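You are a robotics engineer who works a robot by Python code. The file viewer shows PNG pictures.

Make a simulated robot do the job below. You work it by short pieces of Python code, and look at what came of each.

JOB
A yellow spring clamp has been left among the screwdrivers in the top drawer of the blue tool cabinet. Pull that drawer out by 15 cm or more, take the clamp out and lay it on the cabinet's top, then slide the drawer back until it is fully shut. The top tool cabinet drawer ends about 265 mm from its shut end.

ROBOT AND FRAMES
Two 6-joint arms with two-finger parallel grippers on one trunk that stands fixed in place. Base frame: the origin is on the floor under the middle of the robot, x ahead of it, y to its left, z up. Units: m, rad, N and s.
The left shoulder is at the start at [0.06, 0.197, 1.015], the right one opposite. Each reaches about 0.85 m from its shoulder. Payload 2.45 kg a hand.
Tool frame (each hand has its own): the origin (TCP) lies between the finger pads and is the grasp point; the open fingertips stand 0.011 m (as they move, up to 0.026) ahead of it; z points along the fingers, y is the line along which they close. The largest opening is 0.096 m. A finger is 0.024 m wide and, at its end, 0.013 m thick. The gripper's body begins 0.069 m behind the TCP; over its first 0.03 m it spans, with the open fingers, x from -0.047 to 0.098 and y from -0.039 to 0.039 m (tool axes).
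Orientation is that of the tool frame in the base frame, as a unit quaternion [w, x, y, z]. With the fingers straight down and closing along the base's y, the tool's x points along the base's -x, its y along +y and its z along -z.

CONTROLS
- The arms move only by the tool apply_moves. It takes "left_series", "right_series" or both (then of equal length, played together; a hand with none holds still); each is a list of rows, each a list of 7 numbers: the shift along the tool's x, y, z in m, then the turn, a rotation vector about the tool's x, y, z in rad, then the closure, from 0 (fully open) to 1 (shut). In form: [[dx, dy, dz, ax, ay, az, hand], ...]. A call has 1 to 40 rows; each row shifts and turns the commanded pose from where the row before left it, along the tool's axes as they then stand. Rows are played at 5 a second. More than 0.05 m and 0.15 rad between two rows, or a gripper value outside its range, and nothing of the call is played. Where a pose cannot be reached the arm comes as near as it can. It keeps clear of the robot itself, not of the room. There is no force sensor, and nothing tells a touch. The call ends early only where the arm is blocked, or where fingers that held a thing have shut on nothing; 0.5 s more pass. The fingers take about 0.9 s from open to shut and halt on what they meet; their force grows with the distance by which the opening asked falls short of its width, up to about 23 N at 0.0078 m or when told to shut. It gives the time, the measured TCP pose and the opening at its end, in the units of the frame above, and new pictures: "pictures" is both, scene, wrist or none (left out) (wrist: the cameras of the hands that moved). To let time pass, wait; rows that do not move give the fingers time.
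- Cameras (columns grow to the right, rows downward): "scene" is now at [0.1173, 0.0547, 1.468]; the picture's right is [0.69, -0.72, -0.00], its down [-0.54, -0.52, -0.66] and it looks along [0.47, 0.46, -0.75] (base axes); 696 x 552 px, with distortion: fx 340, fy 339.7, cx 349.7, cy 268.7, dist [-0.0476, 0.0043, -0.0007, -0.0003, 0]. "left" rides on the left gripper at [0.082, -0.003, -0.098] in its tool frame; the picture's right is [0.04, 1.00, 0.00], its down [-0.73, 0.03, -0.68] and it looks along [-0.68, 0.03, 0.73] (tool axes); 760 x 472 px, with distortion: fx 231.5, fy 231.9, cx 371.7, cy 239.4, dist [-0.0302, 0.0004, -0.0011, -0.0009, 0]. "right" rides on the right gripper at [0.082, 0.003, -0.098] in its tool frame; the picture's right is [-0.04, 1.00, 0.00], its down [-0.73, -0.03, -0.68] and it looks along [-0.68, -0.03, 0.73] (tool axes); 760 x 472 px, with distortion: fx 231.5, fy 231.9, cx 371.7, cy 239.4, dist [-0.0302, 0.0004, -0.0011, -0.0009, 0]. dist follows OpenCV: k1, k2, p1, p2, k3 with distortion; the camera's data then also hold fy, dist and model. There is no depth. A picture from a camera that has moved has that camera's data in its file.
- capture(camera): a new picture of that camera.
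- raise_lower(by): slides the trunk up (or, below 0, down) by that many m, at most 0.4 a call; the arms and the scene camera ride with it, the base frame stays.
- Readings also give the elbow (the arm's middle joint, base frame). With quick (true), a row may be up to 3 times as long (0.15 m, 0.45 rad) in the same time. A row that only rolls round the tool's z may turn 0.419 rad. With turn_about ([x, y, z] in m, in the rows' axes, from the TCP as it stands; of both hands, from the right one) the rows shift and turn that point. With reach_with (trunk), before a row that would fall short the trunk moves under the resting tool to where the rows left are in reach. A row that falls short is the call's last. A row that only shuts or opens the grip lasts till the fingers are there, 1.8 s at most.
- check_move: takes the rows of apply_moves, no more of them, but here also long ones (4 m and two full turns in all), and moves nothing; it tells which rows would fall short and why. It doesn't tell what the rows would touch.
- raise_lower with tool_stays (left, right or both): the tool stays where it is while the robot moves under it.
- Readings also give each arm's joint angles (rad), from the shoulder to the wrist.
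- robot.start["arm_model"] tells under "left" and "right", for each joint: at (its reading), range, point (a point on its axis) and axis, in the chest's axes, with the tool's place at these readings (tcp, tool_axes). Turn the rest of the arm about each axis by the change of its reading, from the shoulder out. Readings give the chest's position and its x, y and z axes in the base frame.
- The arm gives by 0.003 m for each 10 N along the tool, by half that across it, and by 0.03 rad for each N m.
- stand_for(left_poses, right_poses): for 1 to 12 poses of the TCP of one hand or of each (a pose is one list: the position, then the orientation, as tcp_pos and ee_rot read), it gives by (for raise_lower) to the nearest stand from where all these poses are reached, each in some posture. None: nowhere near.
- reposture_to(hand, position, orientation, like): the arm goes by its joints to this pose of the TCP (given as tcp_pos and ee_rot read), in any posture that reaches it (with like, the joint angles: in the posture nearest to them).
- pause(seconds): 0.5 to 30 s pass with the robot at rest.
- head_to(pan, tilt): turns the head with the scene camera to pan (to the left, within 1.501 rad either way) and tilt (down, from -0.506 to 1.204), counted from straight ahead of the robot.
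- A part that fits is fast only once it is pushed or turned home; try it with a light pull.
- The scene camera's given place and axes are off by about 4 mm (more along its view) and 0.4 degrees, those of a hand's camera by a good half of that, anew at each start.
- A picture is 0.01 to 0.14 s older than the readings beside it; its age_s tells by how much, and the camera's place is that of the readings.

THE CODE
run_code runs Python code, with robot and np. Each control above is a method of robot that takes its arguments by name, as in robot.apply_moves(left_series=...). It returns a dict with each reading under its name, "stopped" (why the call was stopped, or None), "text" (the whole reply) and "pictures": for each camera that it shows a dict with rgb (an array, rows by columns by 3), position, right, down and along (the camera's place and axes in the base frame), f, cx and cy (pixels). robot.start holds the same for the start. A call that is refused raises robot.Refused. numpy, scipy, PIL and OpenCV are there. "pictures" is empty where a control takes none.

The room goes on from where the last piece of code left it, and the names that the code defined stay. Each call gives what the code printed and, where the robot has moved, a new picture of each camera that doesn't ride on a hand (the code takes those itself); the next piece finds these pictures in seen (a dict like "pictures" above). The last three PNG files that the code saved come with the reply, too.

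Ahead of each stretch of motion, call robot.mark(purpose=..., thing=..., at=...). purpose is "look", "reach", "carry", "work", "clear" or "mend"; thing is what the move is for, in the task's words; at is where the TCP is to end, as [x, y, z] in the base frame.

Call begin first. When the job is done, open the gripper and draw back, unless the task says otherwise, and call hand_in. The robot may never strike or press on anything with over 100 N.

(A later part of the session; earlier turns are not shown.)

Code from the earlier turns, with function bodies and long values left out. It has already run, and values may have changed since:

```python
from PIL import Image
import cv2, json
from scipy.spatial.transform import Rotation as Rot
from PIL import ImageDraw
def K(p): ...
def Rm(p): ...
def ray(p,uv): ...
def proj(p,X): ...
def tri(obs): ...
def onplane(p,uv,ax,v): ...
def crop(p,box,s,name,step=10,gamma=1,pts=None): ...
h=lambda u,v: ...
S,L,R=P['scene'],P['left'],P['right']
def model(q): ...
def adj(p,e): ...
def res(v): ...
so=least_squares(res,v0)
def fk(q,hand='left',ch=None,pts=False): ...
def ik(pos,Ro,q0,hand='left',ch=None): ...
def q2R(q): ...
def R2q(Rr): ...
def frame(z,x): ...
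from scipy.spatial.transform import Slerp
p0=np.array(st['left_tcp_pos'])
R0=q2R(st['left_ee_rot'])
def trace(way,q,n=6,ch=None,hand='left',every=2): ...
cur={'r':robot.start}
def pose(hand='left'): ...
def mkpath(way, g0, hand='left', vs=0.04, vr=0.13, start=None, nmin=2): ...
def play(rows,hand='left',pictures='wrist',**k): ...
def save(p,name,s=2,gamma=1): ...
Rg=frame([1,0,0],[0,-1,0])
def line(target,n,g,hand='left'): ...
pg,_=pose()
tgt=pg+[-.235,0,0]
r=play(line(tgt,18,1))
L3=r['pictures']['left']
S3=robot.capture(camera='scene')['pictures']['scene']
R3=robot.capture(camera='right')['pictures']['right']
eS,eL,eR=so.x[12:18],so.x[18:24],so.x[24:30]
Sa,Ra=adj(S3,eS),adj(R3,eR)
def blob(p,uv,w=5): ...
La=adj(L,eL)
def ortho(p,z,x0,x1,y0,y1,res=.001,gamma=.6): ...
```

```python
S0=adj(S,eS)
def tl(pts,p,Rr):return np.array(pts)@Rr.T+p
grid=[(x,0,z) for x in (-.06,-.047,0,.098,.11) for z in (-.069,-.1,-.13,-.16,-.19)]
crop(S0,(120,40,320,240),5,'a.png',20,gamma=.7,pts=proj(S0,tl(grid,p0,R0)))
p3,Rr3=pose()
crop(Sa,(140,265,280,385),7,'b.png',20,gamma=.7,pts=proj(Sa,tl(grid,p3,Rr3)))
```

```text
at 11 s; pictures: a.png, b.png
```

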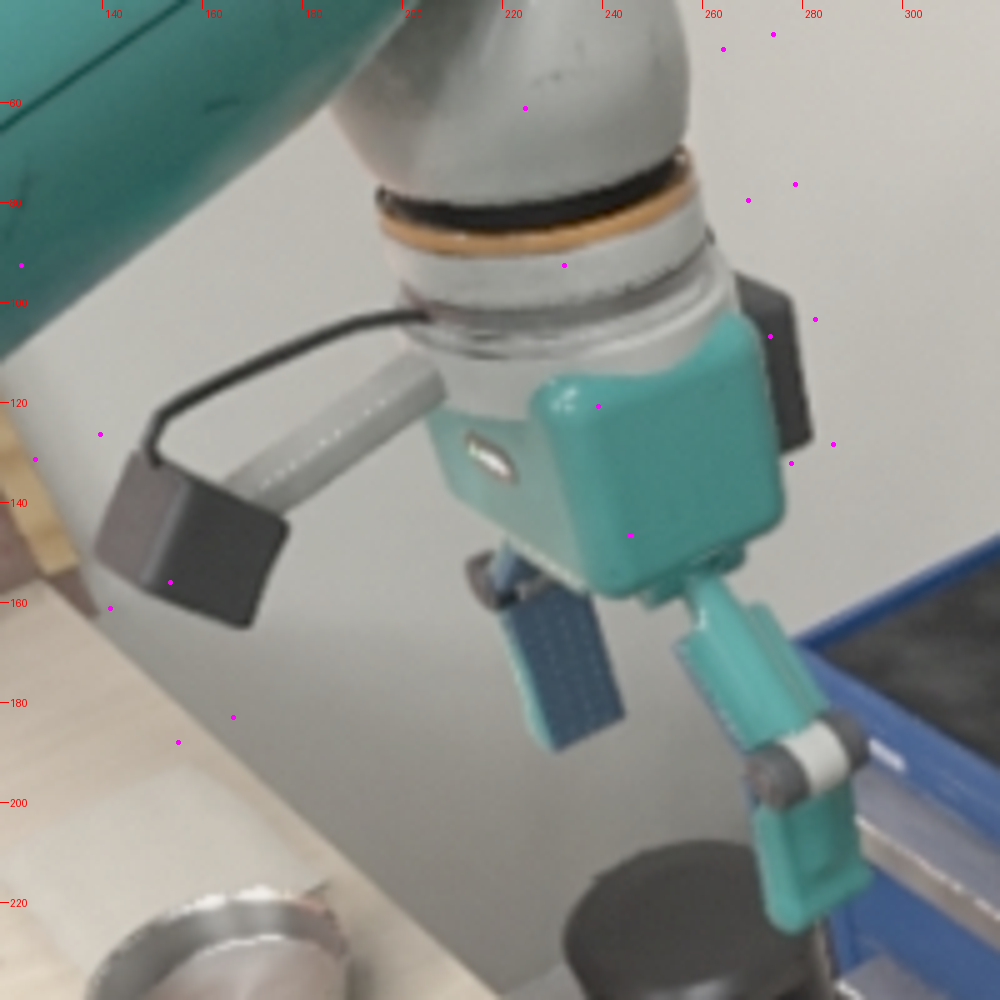

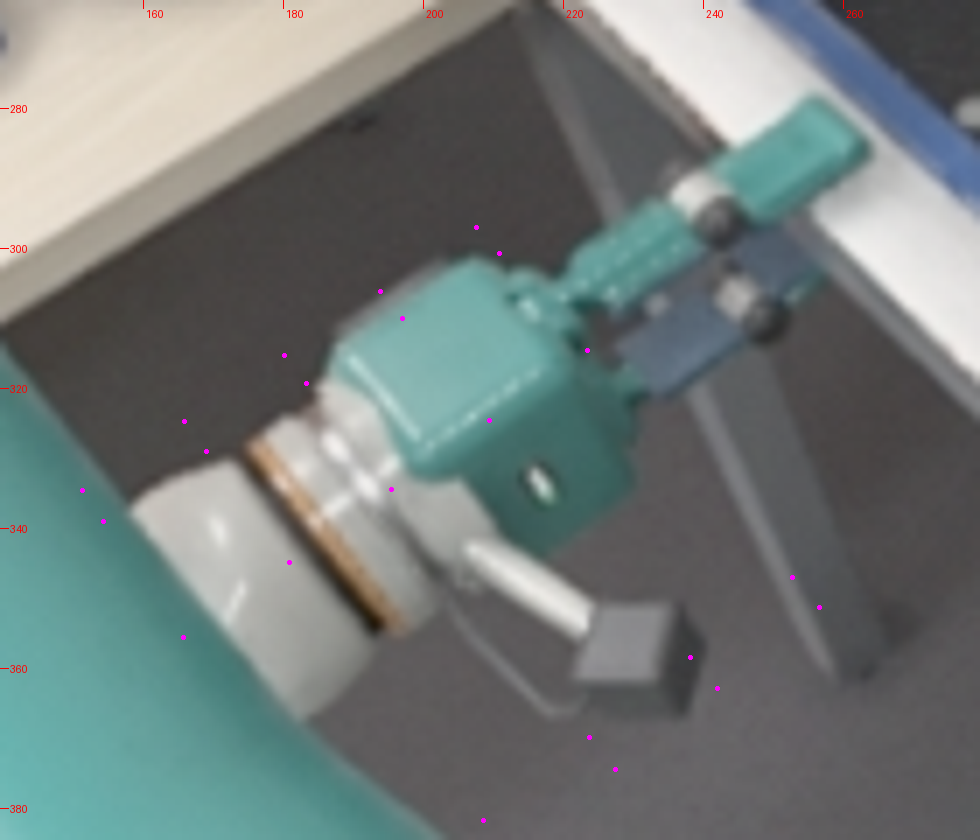

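```python
def boxpts(x,y,z,n=3):return [(a,b,c) for a in np.linspace(*x,n) for b in np.linspace(*y,n) for c in np.linspace(*z,n)]
def handpts(g):
    w=.096*(1-g)/2;tip=np.interp(w*2,[0,.03,.062,.096],[.026,.024,.018,.011]);P_=[]
    for s in(1,-1):
        P_+=boxpts((-.012,.012),(s*w,s*(w+.013)),(tip-.035,tip))+boxpts((-.018,.018),(s*w,s*(w+.022)),(tip-.05,tip-.03))
    P_+=boxpts((-.03,.03),(-.039,.039),(-.13,-.069))+boxpts((-.047,-.03),(-.02,.02),(-.13,-.092))+boxpts((.07,.11),(-.022,.022),(-.13,-.09))
    P_+=[(.04*np.cos(a),.04*np.sin(a),z) for a in np.linspace(0,6.28,12) for z in np.linspace(-.26,-.13,8)]
    return np.array(P_)
def obst(op):
    return {'cab':((.539,.062,0),(.992,.737,.971)),'front':((.5374-op,.085,.785),(.556-op,.715,.932)),'handle':((.504-op,.107,.904),(.54-op,.692,.929)),
    'floor':((.55-op,.09,.78),(.55,.71,.792)),'mallet':((.675,.345,.96),(.72,.62,1.003)),'mhead':((.635,.61,.96),(.74,.68,1.02)),'tape':((.595,.225,.96),(.68,.285,1.035))}
def clear(p,Rr,g,ob,skip=()):
    W=tl(handpts(g),p,Rr);o={}
    for k,(a,b) in ob.items():
        if k in skip:continue
        d=np.maximum(np.array(a)-W,W-np.array(b));o[k]=(np.linalg.norm(np.maximum(d,0),axis=1)+np.minimum(d.max(1),0)).min()
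    k=min(o,key=o.get);return k,round(o[k],3)
def sim(rows,poses,q,ob,skip=(),ch=None):
    for (p_,R_),rw in zip(poses[1:],rows):
        q,e=ik(p_,R_,q,ch=ch);print(p_.round(3),q.round(2),round(e,4),clear(p_,R_,rw[6],ob,skip))
    return q
def mix(Ra_,Rb_,t):return Slerp([0,1],Rot.from_matrix([Ra_,Rb_]))(t).as_matrix()
th=np.radians(20)
Rc=frame([-np.sin(th),0,-np.cos(th)],[-1,0,0])
Rz=lambda d:Rot.from_rotvec([0,0,np.radians(d)]).as_matrix()
qn=np.array(cur['r']['left_joint angles'])
way=[([.236,.481,.918],Rg,.35),([.232,.475,.975],mix(Rg,Rc,.1),.33),([.33,.43,1.0],mix(Rg,Rc,.62),.22),([.418,.393,.95],Rc,.15),([.42,.393,.885],Rc,.15)]
rowsA,posesA=mkpath(way,.35);print(len(rowsA))
q=sim(rowsA,posesA,qn,obst(.235))
print(clear(np.array([.42,.393,.819]),Rc,.15,obst(.235),('floor',)))
for yaw in(-90,-105,105):
  for y in (.42,.47):
    print(yaw,y);trace([([.42,.393,1.03],Rc),([.617,y,.99],Rz(yaw)@Rc)],q,every=3)
```

```text
22
[0.251 0.481 0.917] [ 1.67  0.53  0.    2.37  1.47  1.6  -1.68] 0.0 ('handle', np.float64(0.018))
[0.235 0.481 0.923] [ 1.72  0.48  0.    2.36  1.4   1.59 -1.65] 0.0 ('handle', np.float64(0.021))
[0.232 0.477 0.964] [ 1.73  0.29  0.    2.35  1.32  1.55 -1.5 ] 0.0 ('handle', np.float64(0.021))
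[0.233 0.473 0.978] [ 1.71  0.19  0.    2.32  1.24  1.51 -1.42] 0.0 ('handle', np.float64(0.025))
[0.237 0.469 0.983] [ 1.67  0.12  0.    2.28  1.16  1.45 -1.37] 0.0 ('handle', np.float64(0.025))
[0.244 0.464 0.988] [ 1.61  0.07  0.    2.24  1.09  1.39 -1.3 ] 0.0 ('handle', np.float64(0.023))
[0.254 0.46  0.991] [ 1.53  0.02  0.    2.2   1.02  1.33 -1.23] 0.0 ('handle', np.float64(0.02))
[0.266 0.455 0.994] [ 1.43 -0.02  0.    2.16  0.93  1.26 -1.14] 0.0 ('handle', np.float64(0.02))
[0.279 0.45  0.997] [ 1.32 -0.05  0.    2.12  0.83  1.2  -1.04] 0.0 ('handle', np.float64(0.02))
[0.293 0.444 0.998] [ 1.2  -0.06  0.    2.07  0.71  1.15 -0.92] 0.0 ('handle', np.float64(0.022))
[0.307 0.439 0.999] [ 1.08 -0.05  0.    2.02  0.57  1.11 -0.79] 0.0 ('handle', np.float64(0.026))
[0.32  0.434 1.   ] [ 0.96 -0.03  0.    1.96  0.43  1.1  -0.66] 0.0 ('front', np.float64(0.027))
[0.333 0.429 1.   ] [ 0.84 -0.    0.    1.9   0.28  1.11 -0.54] 0.0 ('front', np.float64(0.03))
[0.347 0.423 0.998] [ 0.73  0.04  0.    1.84  0.14  1.13 -0.42] 0.0 ('front', np.float64(0.032))
[0.363 0.415 0.994] [ 0.62  0.1   0.    1.78  0.02  1.17 -0.31] 0.0 ('front', np.float64(0.036))
[0.38  0.408 0.988] [ 0.52  0.17  0.    1.72 -0.1   1.22 -0.23] 0.0 ('front', np.float64(0.046))
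[0.395 0.402 0.98 ] [ 0.44  0.26  0.    1.65 -0.2   1.28 -0.17] 0.0 ('front', np.float64(0.057))
[0.408 0.397 0.97 ] [ 0.37  0.34  0.    1.59 -0.29  1.34 -0.14] 0.0 ('front', np.float64(0.069))
[0.416 0.394 0.958] [ 0.32  0.42  0.    1.55 -0.38  1.4  -0.12] 0.0 ('front', np.float64(0.078))
[0.419 0.393 0.939] [ 0.31  0.47  0.    1.54 -0.43  1.4  -0.11] 0.0 ('cab', np.float64(0.059))
[0.42  0.393 0.904] [ 0.33  0.52  0.    1.58 -0.45  1.31 -0.09] 0.0 ('cab', np.float64(0.043))
[0.42  0.393 0.885] [ 0.35  0.55  0.    1.6  -0.46  1.26 -0.08] 0.0 ('cab', np.float64(0.036))
('cab', np.float64(0.022))
-90 0.42
[0.518 0.406 1.01 ] [ 0.15  0.65  0.    1.05 -0.62  1.63 -0.87] 0.0 elbow [0.29 0.31 1.23]
[0.617 0.42  0.99 ] [ 0.13  0.86  0.    0.73 -0.7   1.47 -1.66] 0.0 elbow [0.33 0.3  1.18]
-90 0.47
[0.518 0.432 1.01 ] [ 0.19  0.67  0.    0.99 -0.63  1.64 -0.93] 0.0 elbow [0.29 0.32 1.23]
[0.617 0.47  0.99 ] [ 0.22  0.95  0.    0.48 -0.68  1.54 -1.82] 0.0 elbow [0.35 0.31 1.15]
-105 0.42
[0.518 0.406 1.01 ] [ 0.14  0.62  0.    1.11 -0.64  1.57 -0.96] 0.0 elbow [0.28 0.31 1.24]
[0.617 0.42  0.99 ] [ 0.14  0.76  0.    0.92 -0.69  1.31 -1.86] 0.0 elbow [0.31 0.31 1.21]
-105 0.47
[0.518 0.432 1.01 ] [ 0.18  0.63  0.    1.06 -0.65  1.58 -1.02] 0.0 elbow [0.28 0.32 1.24]
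[0.617 0.47  0.99 ] [ 0.23  0.81  0.    0.76 -0.66  1.34 -2.  ] 0.0 elbow [0.32 0.32 1.19]
105 0.42
[0.518 0.406 1.01 ] [ 0.35  0.77  0.    0.69 -0.14  1.85  0.58] 0.0 elbow [0.3  0.35 1.19]
[0.617 0.42  0.99 ] [0.38 1.02 0.   0.23 0.02 1.76 1.44] 0.0115 elbow [0.34 0.35 1.11]
105 0.47
[0.518 0.432 1.01 ] [ 0.39  0.86  0.    0.49 -0.15  1.96  0.52] 0.0 elbow [0.31 0.36 1.16]
[0.617 0.47  0.99 ] [0.45 1.   0.   0.23 0.03 1.72 1.37] 0.0284 elbow [0.33 0.37 1.11]
at 11 s; pictures: none, as the robot has not moved
```

```python
c=robot.check_move(left_series=rowsA);print(c['text'])
if 'every row is in reach' in c['text']:
    robot.mark(purpose='clear',thing='top drawer handle',at=pose()[0].tolist())
    play([[0]*6+[.35]],pictures='none')
    robot.mark(purpose='reach',thing='yellow spring clamp',at=[.42,.393,.819])
    rowsA,posesA=mkpath(way,.35)
    r=play(rowsA)
    L4=r['pictures']['left'];save(L4,'a.png',gamma=.7)
    R4=robot.capture(camera='right')['pictures']['right'];crop(R4,(420,0,760,230),4,'b.png',20,gamma=.7)
```

```text
every row is in reach
stopped None t 11.8 [0.27, 0.4807, 0.9158] [0.503, -0.5, 0.497, -0.501] w 0.0622 [1.609, 0.52, 0.0, 2.382, 1.539, 1.585, -1.682] chest [-0.0005, -0.0, 1.0138]
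stopped None t 16.7 [0.4205, 0.3926, 0.8831] [-0.175, 0.002, 0.985, 0.003] w 0.0808 [0.342, 0.548, 0.0, 1.602, -0.461, 1.265, -0.08] chest [-0.0002, 0.0001, 1.0138]
at 17 s; pictures: scene, a.png, b.png
```

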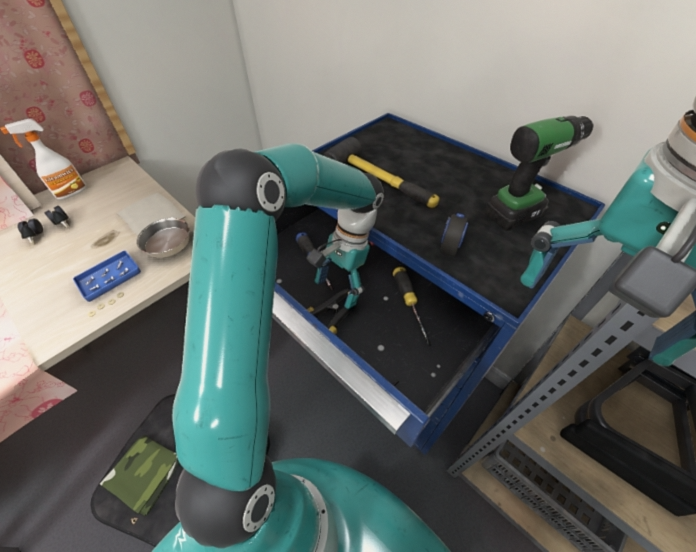

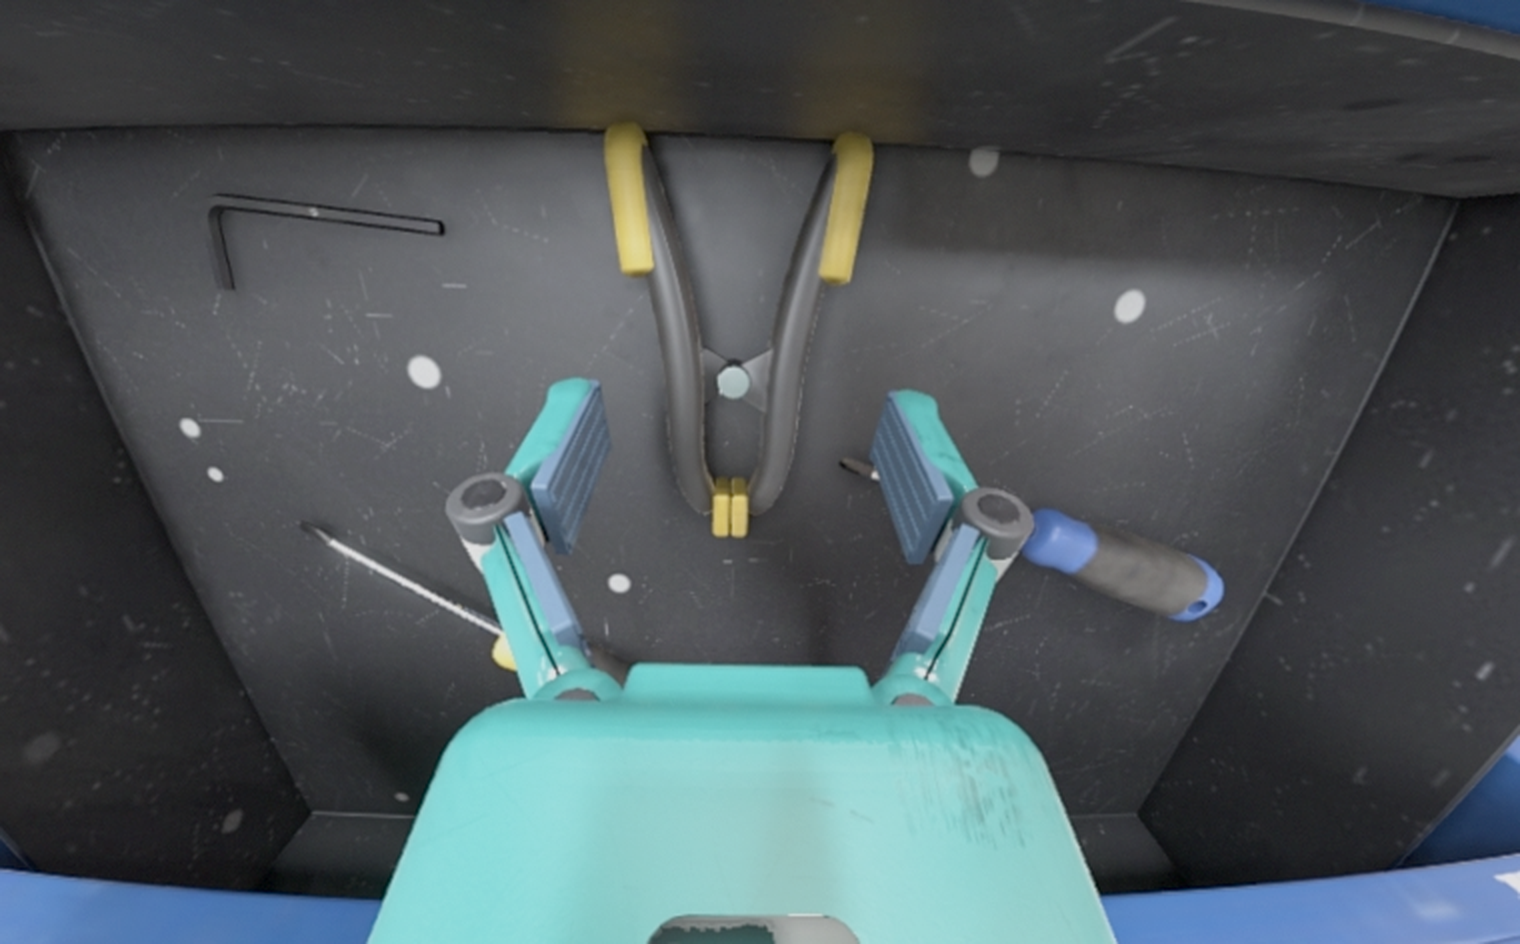

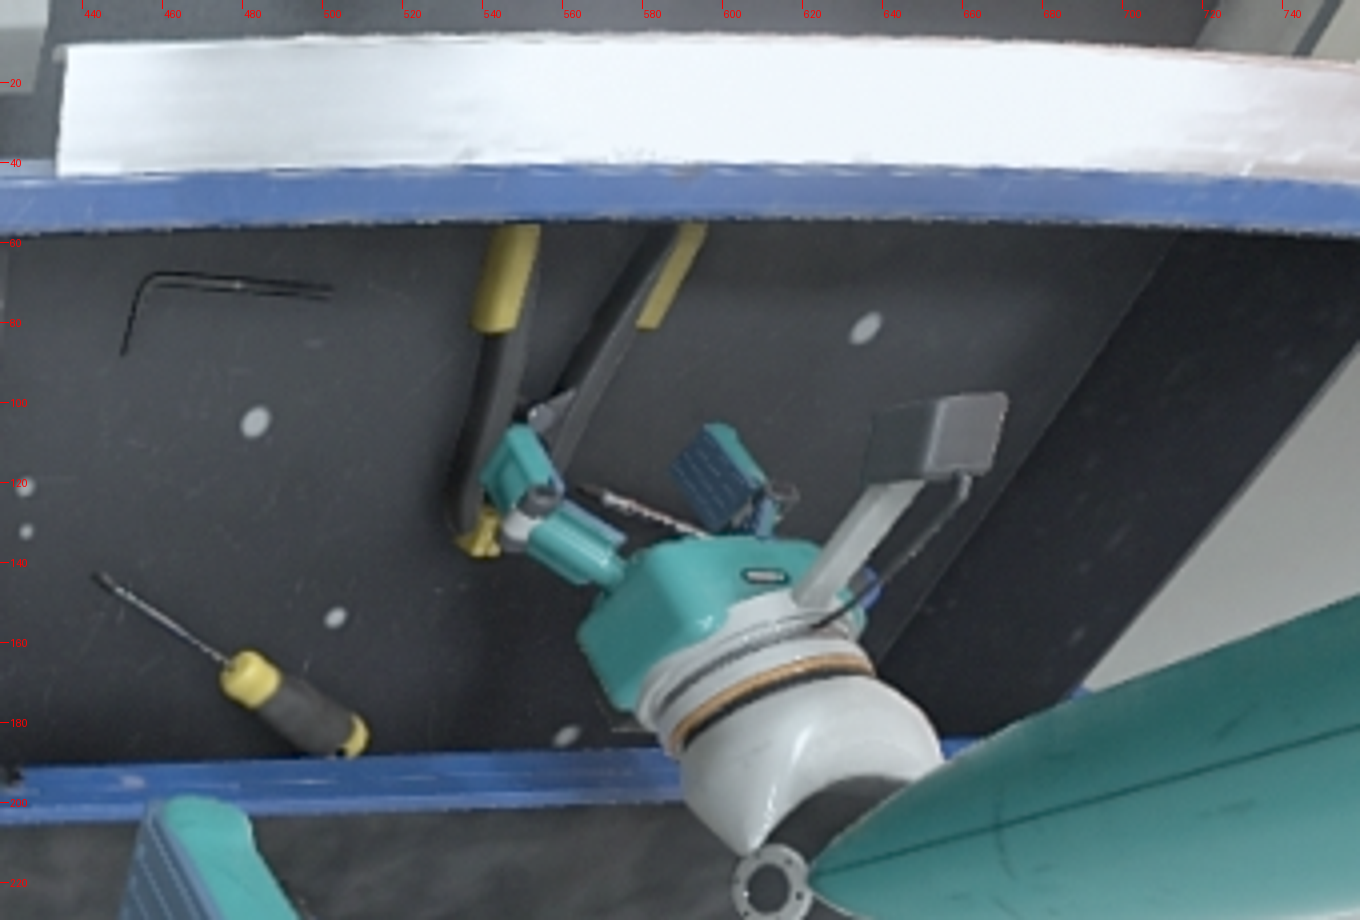

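```python
for s_,r_,l_ in [((385.3,298),h(1007,309),(619,583)),((380.5,347.4),h(967,211),(424,371)),((278.7,280.5),h(1273,164),(1129,306)),((433,374.3),h(852,244),(190,427))]:
    print('floor',tri([(Sa,blob(S3,s_)),(Ra,blob(R3,r_)),(L4,blob(L4,h(*l_),12))]))
print('pivot',tri([(Sa,(335.1,305.9)),(Ra,(554.7,104.5)),(L4,h(733,382))]))
print('jaw',tri([(Sa,(352.8,291.3)),(Ra,(542.6,133.4)),(L4,h(730,514))]))
for uv in [(733,382),(730,536),(625,123),(853,132),(605,150),(873,155),(666,380),(804,385),(666,420),(799,425),(660,335),(811,340)]:print(uv,onplane(L4,h(*uv),2,.812))
print('front floor edge',onplane(L4,h(740,135),2,.793),'sd tip',onplane(L4,h(840,461),2,.795))
print('front top edge',onplane(L4,h(1400,40),2,.93),onplane(L4,h(1400,14),2,.93))
```

```text
floor (array([0.5228, 0.3324, 0.7969]), [array([0.1, 0. ]), array([ 0.1, -0.1]), array([0.1, 0.2])])
floor (array([0.4143, 0.2537, 0.7974]), [array([ 0.1, -0. ]), array([ 0.1, -0.6]), array([0.1, 1. ])])
floor (array([0.3757, 0.5682, 0.7888]), [array([-0. , -0.7]), array([ 0.4, -1. ]), array([-1.9,  0.7])])
floor (array([0.4426, 0.1355, 0.7981]), [array([ 0.1, -0.1]), array([-0. , -0.7]), array([0.1, 1.1])])
pivot (array([0.4105, 0.3904, 0.8212]), [array([0. , 0.1]), array([ 0.3, -0.4]), array([-0.1,  1.1])])
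jaw (array([0.4684, 0.3906, 0.821 ]), [array([-0.2,  0.3]), array([0.1, 0.1]), array([-0.1,  0.6])])
(733, 382) [0.4113 0.3905 0.812 ]
(730, 536) [0.484  0.3909 0.812 ]
(625, 123) [0.3232 0.351  0.812 ]
(853, 132) [0.3226 0.4302 0.812 ]
(605, 150) [0.3314 0.3436 0.812 ]
(873, 155) [0.3292 0.4382 0.812 ]
(666, 380) [0.4114 0.3628 0.812 ]
(804, 385) [0.4116 0.4201 0.812 ]
(666, 420) [0.4283 0.3623 0.812 ]
(799, 425) [0.4289 0.4194 0.812 ]
(660, 335) [0.3936 0.3609 0.812 ]
(811, 340) [0.3935 0.4214 0.812 ]
front floor edge [0.3204 0.3908 0.793 ] sd tip [0.451  0.4434 0.795 ]
front top edge [0.338  0.4816 0.93  ] [0.3351 0.4802 0.93  ]
at 17 s; pictures: none, as the robot has not moved
```

```python
G=[.418,.391,.822]
robot.mark(purpose='reach',thing='yellow spring clamp',at=G)
rows,_=mkpath([(G,Rc,.2)],.15,vs=.02)
r=play(rows+[[0]*6+[1]])
L5=r['pictures']['left'];save(L5,'a.png',gamma=.7)
pG,RG=pose()
```

```text
stopped None t 19.2 [0.4177, 0.3921, 0.8238] [-0.176, -0.002, 0.984, 0.0] w 0.0602 [0.387, 0.648, 0.0, 1.641, -0.492, 1.126, -0.042] chest [-0.0002, -0.0, 1.0138]
at 19 s; pictures: scene, a.png
```

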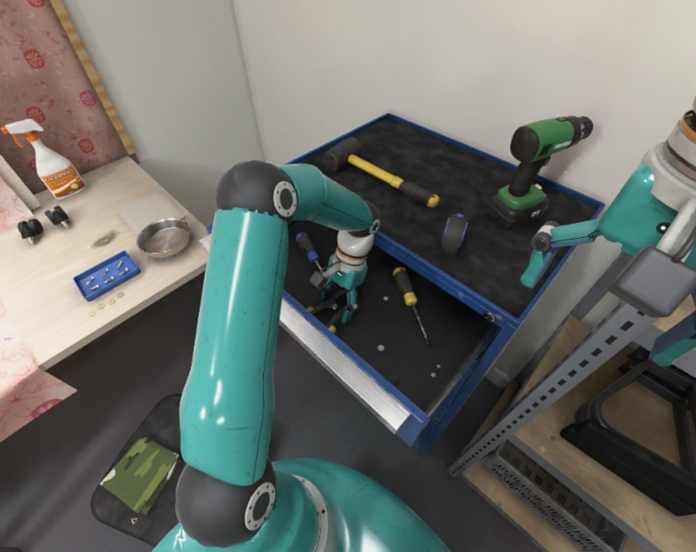

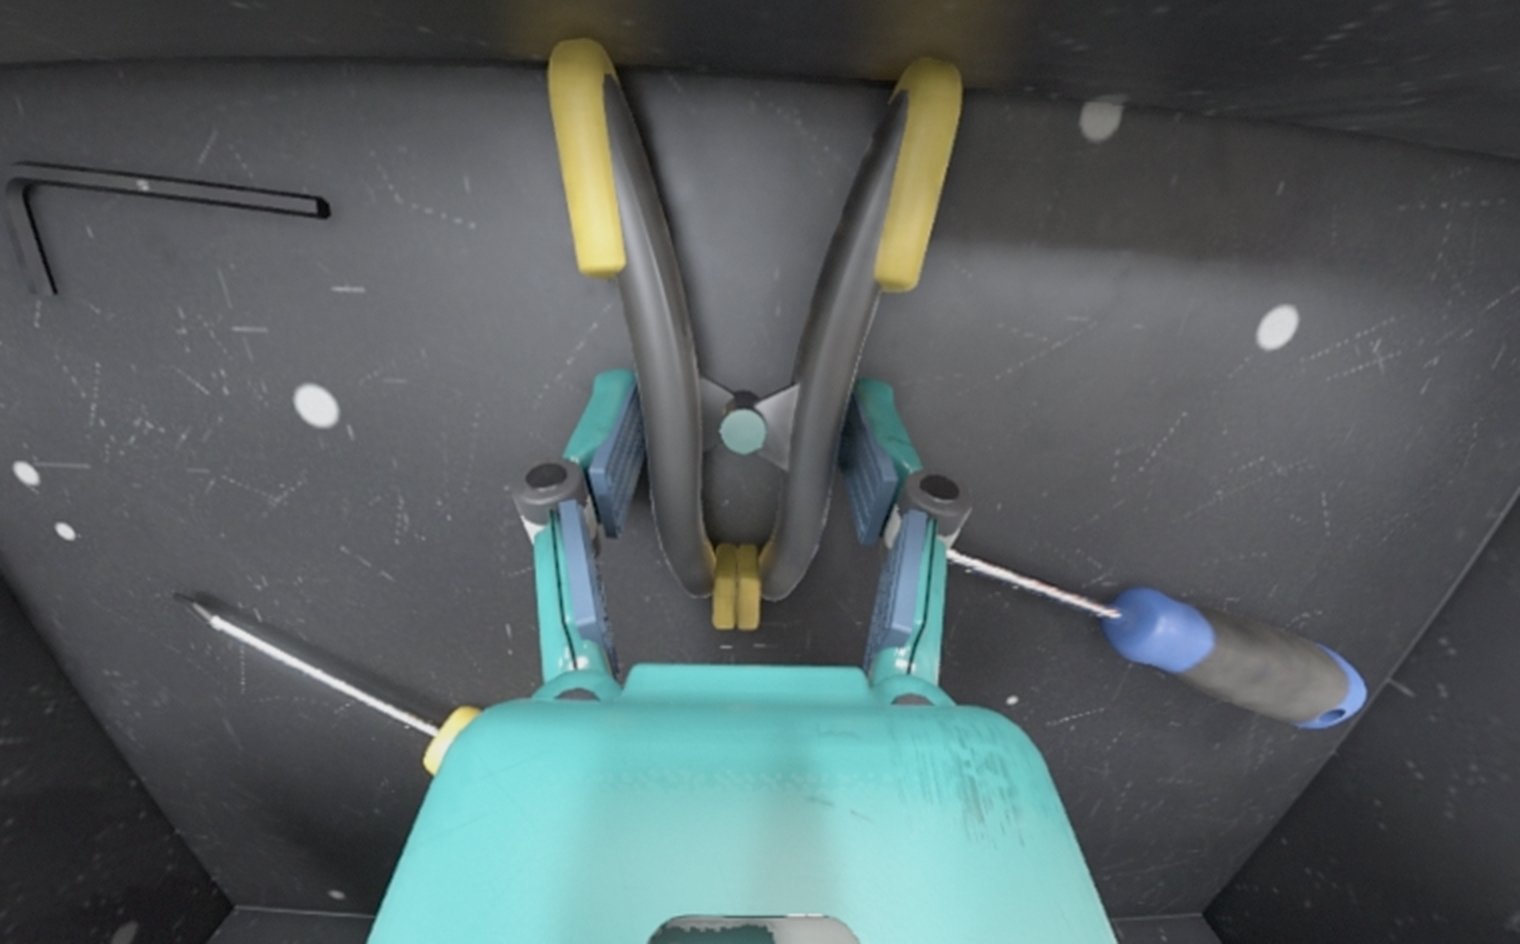

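```python
Rp=Rz(-92)@Rc
way=[([.425,.392,.85],Rc,1),([.428,.393,.965],Rc,1),([.475,.402,1.04],Rz(-30)@Rc,1),([.585,.425,1.045],Rz(-82)@Rc,1),([.61,.43,1.025],Rp,1)]
rows,poses=mkpath(way,1,vs=.032);print(len(rows))
sim(rows,poses,np.array(cur['r']['left_joint angles']),obst(.235),('floor',))
c=robot.check_move(left_series=rows);print(c['text'])
if 'every row is in reach' in c['text']:
    robot.mark(purpose='carry',thing='yellow spring clamp',at=[.61,.43,.99])
    r=play(rows)
    L6=r['pictures']['left'];save(L6,'a.png',gamma=.7)
    R6=robot.capture(camera='right')['pictures']['right'];crop(R6,(420,120,760,350),4,'b.png',20,gamma=.7)
```

```text
18
[0.422 0.392 0.836] [ 0.38  0.64  0.    1.61 -0.48  1.16 -0.05] 0.0 ('cab', np.float64(0.025))
[0.426 0.392 0.862] [ 0.36  0.6   0.    1.59 -0.47  1.22 -0.07] 0.0 ('cab', np.float64(0.025))
[0.426 0.392 0.897] [ 0.33  0.55  0.    1.56 -0.45  1.3  -0.09] 0.0 ('cab', np.float64(0.034))
[0.427 0.392 0.932] [ 0.31  0.5   0.    1.52 -0.43  1.39 -0.11] 0.0 ('cab', np.float64(0.048))
[0.428 0.393 0.962] [ 0.29  0.47  0.    1.47 -0.42  1.47 -0.13] 0.0 ('cab', np.float64(0.071))
[0.433 0.394 0.987] [ 0.25  0.46  0.    1.41 -0.45  1.54 -0.23] 0.0 ('cab', np.float64(0.085))
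[0.444 0.396 1.011] [ 0.21  0.47  0.    1.33 -0.48  1.61 -0.36] 0.0 ('cab', np.float64(0.081))
[0.459 0.399 1.031] [ 0.18  0.5   0.    1.23 -0.52  1.67 -0.49] 0.0 ('cab', np.float64(0.079))
[0.474 0.402 1.04 ] [ 0.16  0.53  0.    1.15 -0.55  1.7  -0.62] 0.0 ('cab', np.float64(0.069))
[0.488 0.405 1.041] [ 0.15  0.56  0.    1.1  -0.59  1.69 -0.75] 0.0 ('cab', np.float64(0.059))
[0.503 0.408 1.043] [ 0.13  0.59  0.    1.05 -0.62  1.68 -0.88] 0.0 ('cab', np.float64(0.05))
[0.519 0.411 1.043] [ 0.13  0.62  0.    1.   -0.64  1.67 -1.02] 0.0 ('cab', np.float64(0.045))
[0.535 0.415 1.044] [ 0.12  0.65  0.    0.94 -0.67  1.66 -1.16] 0.0 ('cab', np.float64(0.045))
[0.552 0.418 1.045] [ 0.12  0.69  0.    0.87 -0.68  1.64 -1.3 ] 0.0 ('cab', np.float64(0.045))
[0.569 0.422 1.045] [ 0.11  0.73  0.    0.79 -0.69  1.62 -1.45] 0.0 ('cab', np.float64(0.045))
[0.587 0.425 1.045] [ 0.12  0.78  0.    0.7  -0.7   1.61 -1.6 ] 0.0 ('cab', np.float64(0.045))
[0.602 0.428 1.033] [ 0.13  0.81  0.    0.67 -0.69  1.57 -1.71] 0.0 ('cab', np.float64(0.033))
[0.61  0.43  1.025] [ 0.13  0.83  0.    0.65 -0.69  1.54 -1.76] 0.0 ('cab', np.float64(0.025))
every row is in reach
stopped None t 23.4 [0.6106, 0.4301, 1.0253] [-0.119, 0.709, 0.684, 0.126] w 0.0602 [0.131, 0.822, 0.0, 0.663, -0.688, 1.536, -1.759] chest [-0.0, 0.0001, 1.0138]
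at 23 s; pictures: scene, a.png, b.png
```

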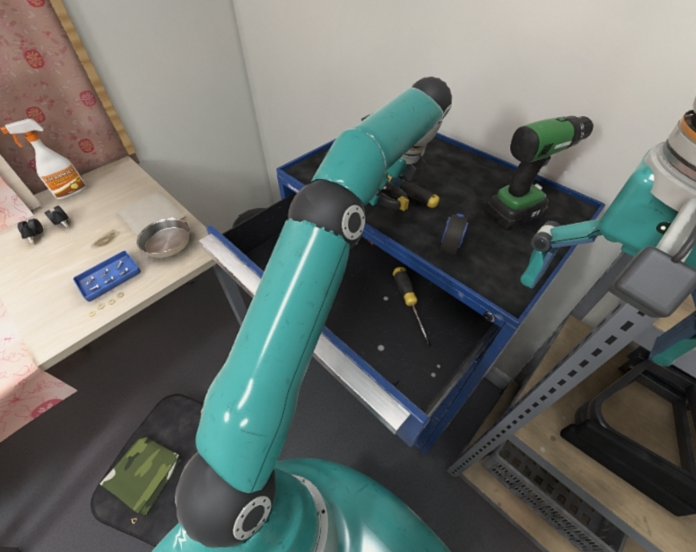

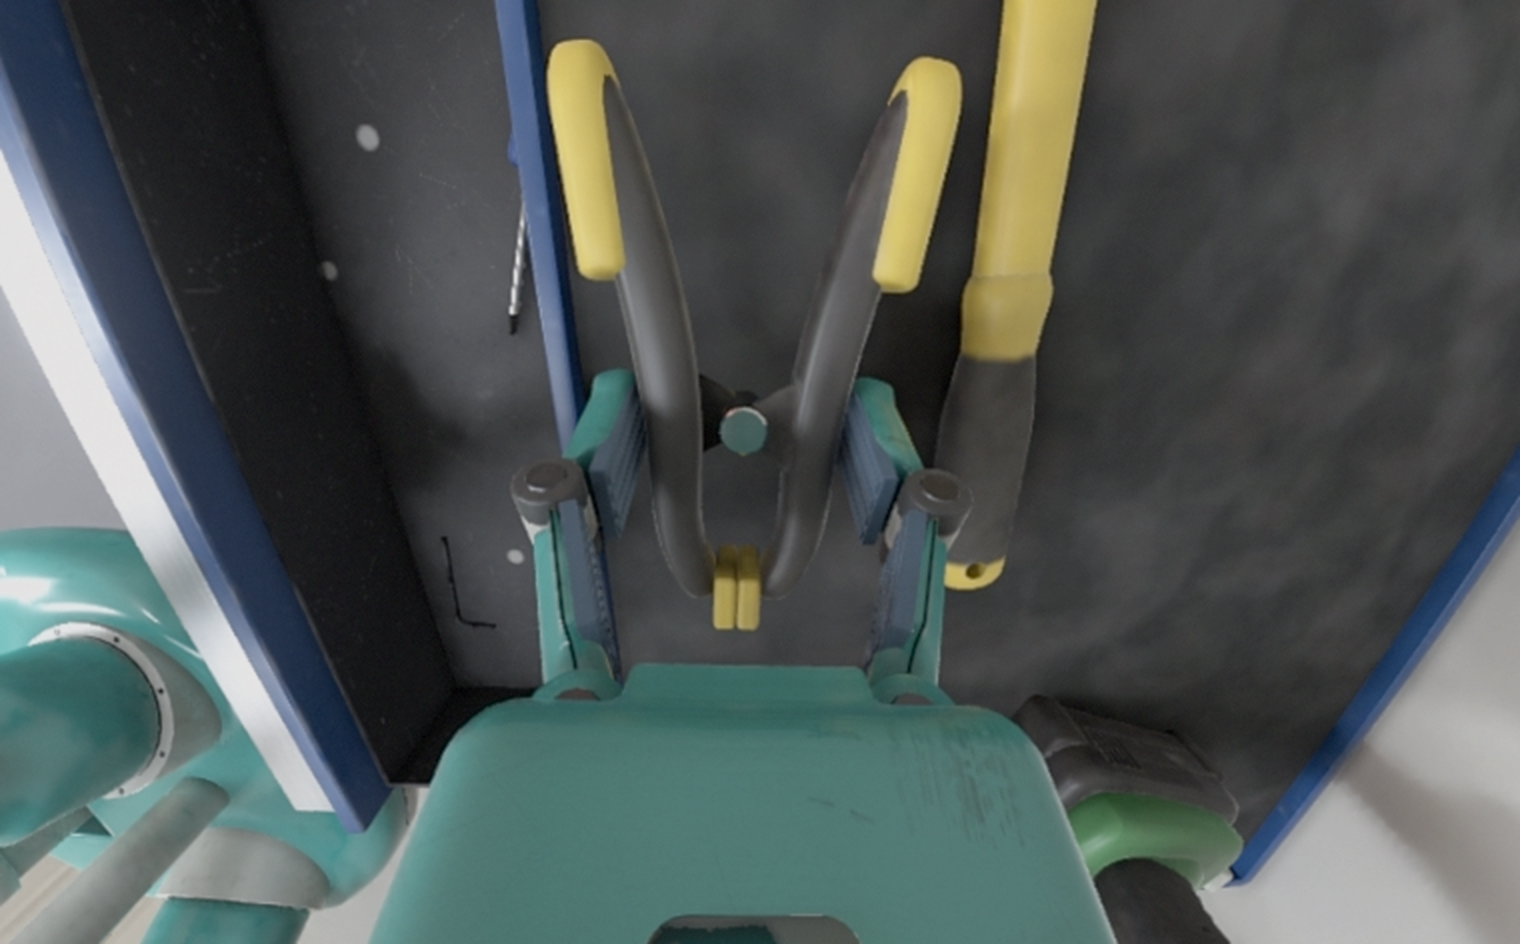

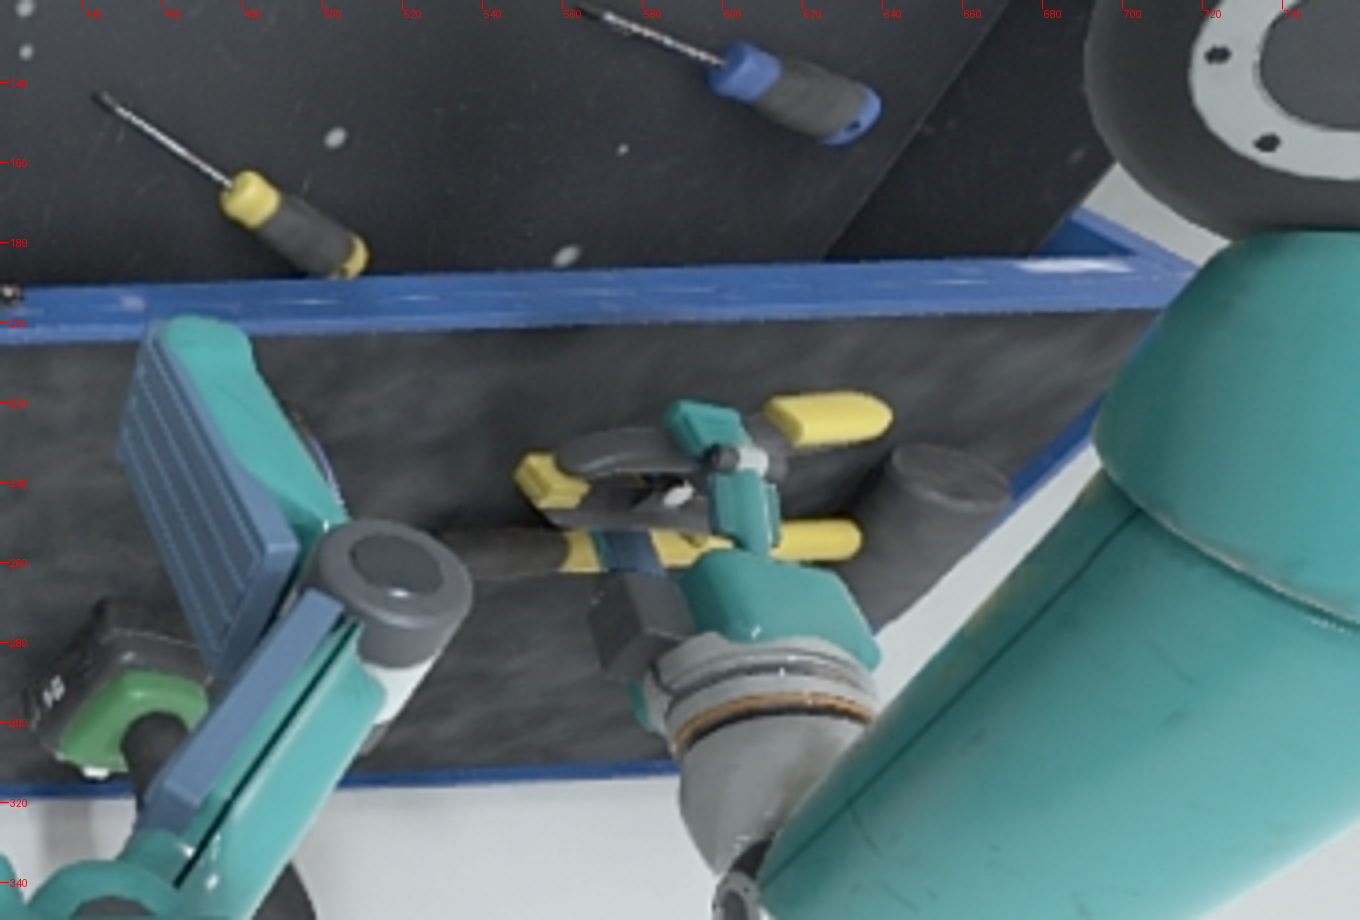

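```python
crop(L6,(235,0,335,200),5,'a.png',gamma=.6)
for uv in [(497,2),(524,2),(545,360),(566,360)]:print(uv,onplane(L6,h(*uv),2,.969))
xi=onplane(L6,h(524,2),2,.969)[0]
print('inner foot',onplane(L6,h(538,2),0,xi),onplane(L6,h(581,360),0,onplane(L6,h(566,360),2,.969)[0]))
print('mallet near',[onplane(L6,h(*uv),2,z) for uv,z in[((1002,5),.985),((963,300),.98),((938,440),.977)]])
from scipy.ndimage import gaussian_filter as gf
def patch(p,z,x0,x1,y0,y1,res=.002):
    Y,X=np.meshgrid(np.arange(y1,y0,-res),np.arange(x1,x0,-res))
    uv=proj(p,np.c_[X.ravel(),Y.ravel(),np.full(X.size,z)]).reshape(*X.shape,2).astype(np.float32)
    a=cv2.remap(p['rgb'].mean(2).astype(np.float32),uv[...,0],uv[...,1],cv2.INTER_LINEAR);a=gf(a,1.5)-gf(a,8);return (a-a.mean())/a.std()
for z in np.arange(.94,.975,.003):
    b=(.75,.93,.36,.53)
    print(round(z,3),[(patch(A_,z,*b)*patch(B_,z,*b)).mean().round(3) for A_,B_ in[(L6,Sa),(L6,Ra)]],(patch(La,z,.57,.66,.33,.58)*patch(Ra,z,.57,.66,.33,.58)).mean().round(3))
```

```text
(497, 2) [0.5369 0.5518 0.969 ]
(524, 2) [0.5448 0.5517 0.969 ]
(545, 360) [0.5355 0.4482 0.969 ]
(566, 360) [0.5433 0.4482 0.969 ]
inner foot [0.5448 0.5572 0.9564] [0.5433 0.4457 0.952 ]
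mallet near [array([0.6791, 0.5455, 0.985 ]), array([0.683 , 0.4697, 0.98  ]), array([0.6838, 0.4193, 0.977 ])]
0.94 [np.float32(0.038), np.float32(0.024)] -0.179
0.943 [np.float32(0.069), np.float32(0.09)] 0.016
0.946 [np.float32(0.118), np.float32(0.143)] 0.339
0.949 [np.float32(0.178), np.float32(0.16)] 0.538
0.952 [np.float32(0.289), np.float32(0.144)] 0.73
0.955 [np.float32(0.487), np.float32(0.111)] 0.896
0.958 [np.float32(0.67), np.float32(0.068)] 0.985
0.961 [np.float32(0.655), np.float32(0.015)] 0.959
0.964 [np.float32(0.586), np.float32(-0.034)] 0.826
0.967 [np.float32(0.511), np.float32(-0.064)] 0.616
0.97 [np.float32(0.437), np.float32(-0.069)] 0.372
0.973 [np.float32(0.37), np.float32(-0.057)] 0.156
at 23 s; pictures: a.png
```

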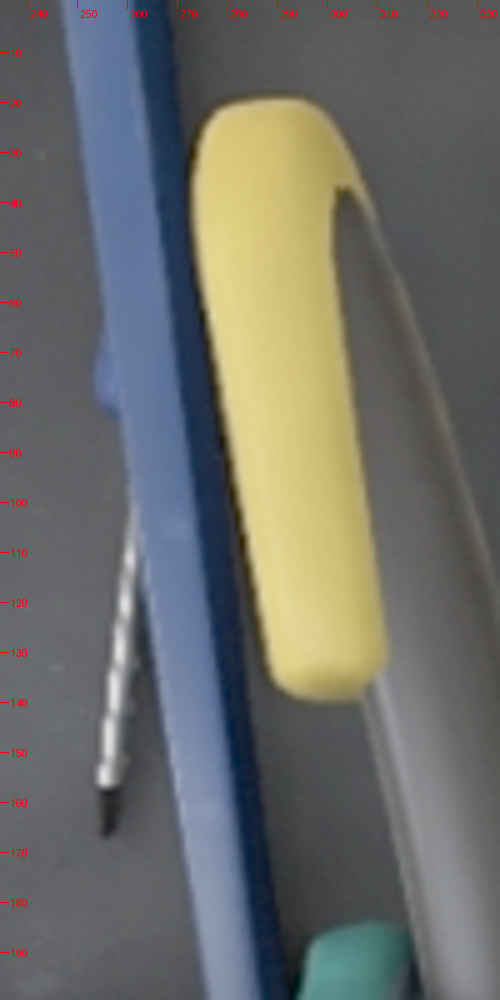

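```python
for a_,b_ in [((424,371),(317,405)),((1129,306),(1277,327)),((190,427),(27,473))]:print(tri([(L4,blob(L4,h(*a_),12)),(L5,blob(L5,h(*b_),13))]))
robot.mark(purpose='carry',thing='yellow spring clamp',at=[.61,.43,.985])
r=play(line([.61,.43,.985],4,1))
L7=r['pictures']['left'];save(L7,'a.png',gamma=.7)
for z in np.arange(.948,.968,.002):
    b=(.73,.83,.40,.51)
    print(round(z,3),(patch(L6,z,*b,.001)*patch(L7,z,*b,.001)).mean().round(3))
```

```text
(array([0.4129, 0.2574, 0.8027]), [array([0.3, 0.5]), array([-0.5, -0.8])])
(array([0.3757, 0.5628, 0.7972]), [array([-0.3,  0.9]), array([ 0.6, -1.2])])
(array([0.4408, 0.1404, 0.8017]), [array([0.3, 0.5]), array([-0.6, -0.7])])
stopped None t 24.5 [0.6095, 0.4291, 0.9858] [-0.12, 0.709, 0.684, 0.126] w 0.0602 [0.154, 0.799, 0.0, 0.841, -0.696, 1.403, -1.677] chest [-0.0001, -0.0001, 1.0138]
0.948 -0.019
0.95 -0.028
0.952 -0.093
0.954 -0.152
0.956 -0.114
0.958 -0.074
0.96 -0.013
0.962 0.093
0.964 0.346
0.966 0.504
0.968 0.706
at 25 s; pictures: scene, a.png
```

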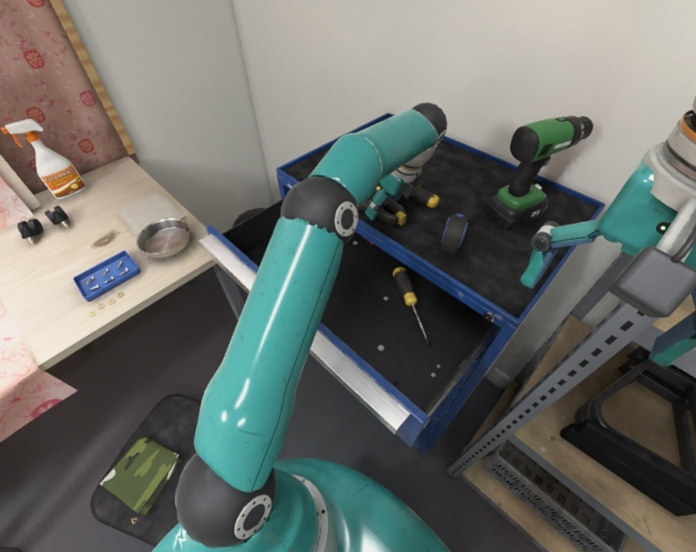

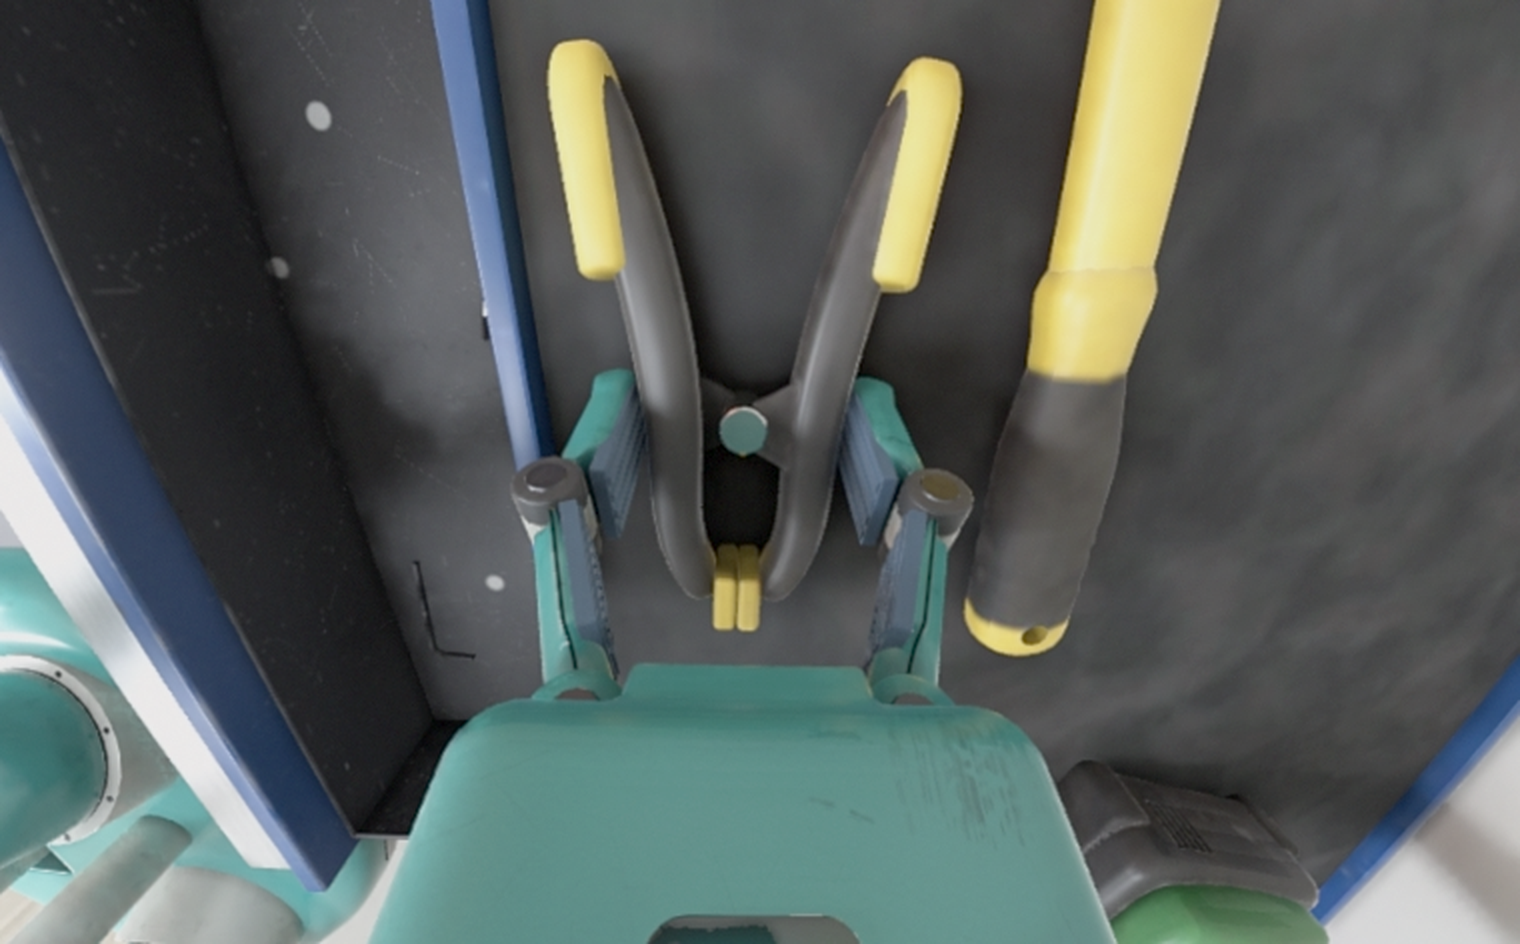

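```python
for a_,b_,c_,d_ in [((424,371),(317,405),(495,582),(515,556)),((1129,306),(1277,327),(318,115),(367,137))]:
    print(tri([(L4,blob(L4,h(*a_),12)),(L5,blob(L5,h(*b_),16)),(L7,blob(L7,h(*c_),10)),(L6,blob(L6,h(*d_),6))]))
for z in np.arange(.948,.972,.002):
    b=(.76,.86,.38,.51)
    print(round(z,3),(patch(Sa,z,*b)*patch(L7,z,*b)).mean().round(3),(patch(Sa,z,*b)*patch(L6,z,*b)).mean().round(3))
q7_=np.array(cur['r']['left_joint angles'])
for name,Rq in [('down+30 x=+y',frame([np.sin(.52),0,-np.cos(.52)],[0,1,0])),('45 x=+y',frame([1,0,-1],[0,1,0])),('45 yaw x=+y',frame([1,.4,-1],[0,1,0])),('same',Rp),('30yaw',frame([.5,.34,-.8],[0,1,0]))]:
    print(name,np.degrees(Rot.from_matrix(Rp.T@Rq).magnitude()))
    trace([([.61,.43,1.04],Rp),([.26,.43,1.0],Rq),([.23,.43,.93],Rq),([.485,.43,.93],Rq)],q7_,every=3)
```

```text
(array([0.4135, 0.256 , 0.8001]), [array([0.6, 0.7]), array([ 0.9, -0.8]), array([-0.1, -0.2]), array([-0.1,  0.7])])
(array([0.3755, 0.562 , 0.7982]), [array([-0.2,  0.7]), array([ 1.3, -1.4]), array([0.5, 0.3]), array([-0., -0.])])
0.948 0.309 0.38
0.95 0.464 0.564
0.952 0.583 0.693
0.954 0.644 0.799
0.956 0.611 0.864
0.958 0.594 0.892
0.96 0.582 0.882
0.962 0.55 0.837
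0.964 0.493 0.76
0.966 0.42 0.667
0.968 0.338 0.558
0.97 0.258 0.454
0.972 0.185 0.351
down+30 x=+y 35.520030188162124
[0.435 0.43  1.02 ] [ 0.33  0.06  0.    1.86 -0.53  0.85 -1.69] 0.0 elbow [0.11 0.33 1.32]
[0.26 0.43 1.  ] [ 1.05 -0.39  0.    2.36  0.46  0.68 -3.  ] 0.0004 elbow [0.01 0.23 1.35]
[0.245 0.43  0.965] [ 1.06 -0.35  0.    2.42  0.44  0.57 -3.  ] 0.0136 elbow [0.02 0.24 1.35]
[0.23 0.43 0.93] [ 1.07 -0.29  0.    2.48  0.42  0.46 -3.  ] 0.0267 elbow [0.03 0.26 1.34]
[0.358 0.43  0.93 ] [ 0.77 -0.05  0.    2.31  0.46  0.3  -2.84] 0.0 elbow [0.07 0.33 1.33]
[0.485 0.43  0.93 ] [ 0.52  0.23  0.    1.96 -0.03  0.33 -2.16] 0.0 elbow [0.16 0.36 1.29]
45 x=+y 48.74970008661336
[0.435 0.43  1.02 ] [ 0.37 -0.    0.    1.96 -0.51  0.66 -1.71] 0.0 elbow [0.09 0.32 1.33]
[0.26 0.43 1.  ] [ 1.   -0.45  0.    2.42  0.58  0.59 -3.  ] 0.0432 elbow [-0.    0.22  1.35]
[0.245 0.43  0.965] [ 1.01 -0.41  0.    2.48  0.55  0.49 -3.  ] 0.0575 elbow [0.01 0.23 1.35]
[0.23 0.43 0.93] [ 1.02 -0.35  0.    2.53  0.52  0.4  -3.  ] 0.0717 elbow [0.02 0.24 1.35]
[0.358 0.43  0.93 ] [ 0.75 -0.08  0.    2.35  0.68  0.25 -3.  ] 0.0422 elbow [0.06 0.32 1.33]
[0.485 0.43  0.93 ] [ 0.57  0.2   0.    2.07  0.8   0.16 -3.  ] 0.0202 elbow [0.14 0.36 1.3 ]
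45 yaw x=+y 45.15485477206498
[0.435 0.43  1.02 ] [ 0.29 -0.01  0.    2.02 -0.82  0.67 -1.35] 0.0 elbow [0.09 0.32 1.33]
[0.26 0.43 1.  ] [ 0.92 -0.54  0.    2.57  0.62  0.27 -3.  ] 0.0277 elbow [-0.03  0.2   1.34]
[0.245 0.43  0.965] [ 0.96 -0.46  0.    2.57  0.59  0.26 -3.  ] 0.0469 elbow [-0.01  0.21  1.34]
[0.23 0.43 0.93] [ 1.   -0.38  0.    2.57  0.55  0.24 -3.  ] 0.0657 elbow [0.01 0.24 1.35]
[0.358 0.43  0.93 ] [ 0.76 -0.07  0.    2.57 -0.36 -0.33 -1.96] 0.0088 elbow [0.07 0.32 1.33]
[0.485 0.43  0.93 ] [ 0.47  0.2   0.    2.26  0.4  -0.34 -2.52] 0.0 elbow [0.15 0.35 1.3 ]
same 0.0
[0.435 0.43  1.02 ] [ 0.2   0.2   0.    1.73 -0.76  1.16 -1.51] 0.0 elbow [0.16 0.33 1.31]
[0.26 0.43 1.  ] [ 0.39 -0.27  0.    2.31 -0.8   0.96 -1.57] 0.0 elbow [0.01 0.29 1.33]
[0.245 0.43  0.965] [ 0.47 -0.26  0.    2.42 -0.89  0.82 -1.5 ] 0.0 elbow [0.01 0.29 1.34]
[0.23 0.43 0.93] [ 0.56 -0.21  0.    2.52 -1.02  0.68 -1.4 ] 0.0 elbow [0.03 0.29 1.34]
[0.358 0.43  0.93 ] [ 0.34  0.12  0.    2.16 -0.95  0.83 -1.3 ] 0.0 elbow [0.13 0.33 1.32]
[0.485 0.43  0.93 ] [ 0.24  0.44  0.    1.68 -0.83  1.   -1.39] 0.0 elbow [0.23 0.34 1.27]
30yaw 32.06352727842099
[0.435 0.43  1.02 ] [ 0.24  0.05  0.    1.95 -0.83  0.83 -1.35] 0.0 elbow [0.11 0.32 1.32]
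[0.26 0.43 1.  ] [ 0.8  -0.53  0.    2.57 -0.24  0.24 -2.17] 0.0038 elbow [-0.04  0.21  1.34]
[0.245 0.43  0.965] [ 0.95 -0.44  0.    2.57  0.27  0.22 -2.76] 0.0221 elbow [-0.01  0.22  1.34]
[0.23 0.43 0.93] [ 1.03 -0.34  0.    2.57  0.46  0.21 -3.  ] 0.0386 elbow [0.02 0.25 1.35]
[0.358 0.43  0.93 ] [ 0.58 -0.07  0.    2.54  0.77 -0.3  -3.  ] 0.0063 elbow [0.07 0.32 1.33]
[0.485 0.43  0.93 ] [ 0.4   0.23  0.    2.24  0.9  -0.39 -3.  ] 0.0244 elbow [0.16 0.35 1.3 ]
at 25 s; pictures: none, as the robot has not moved
```

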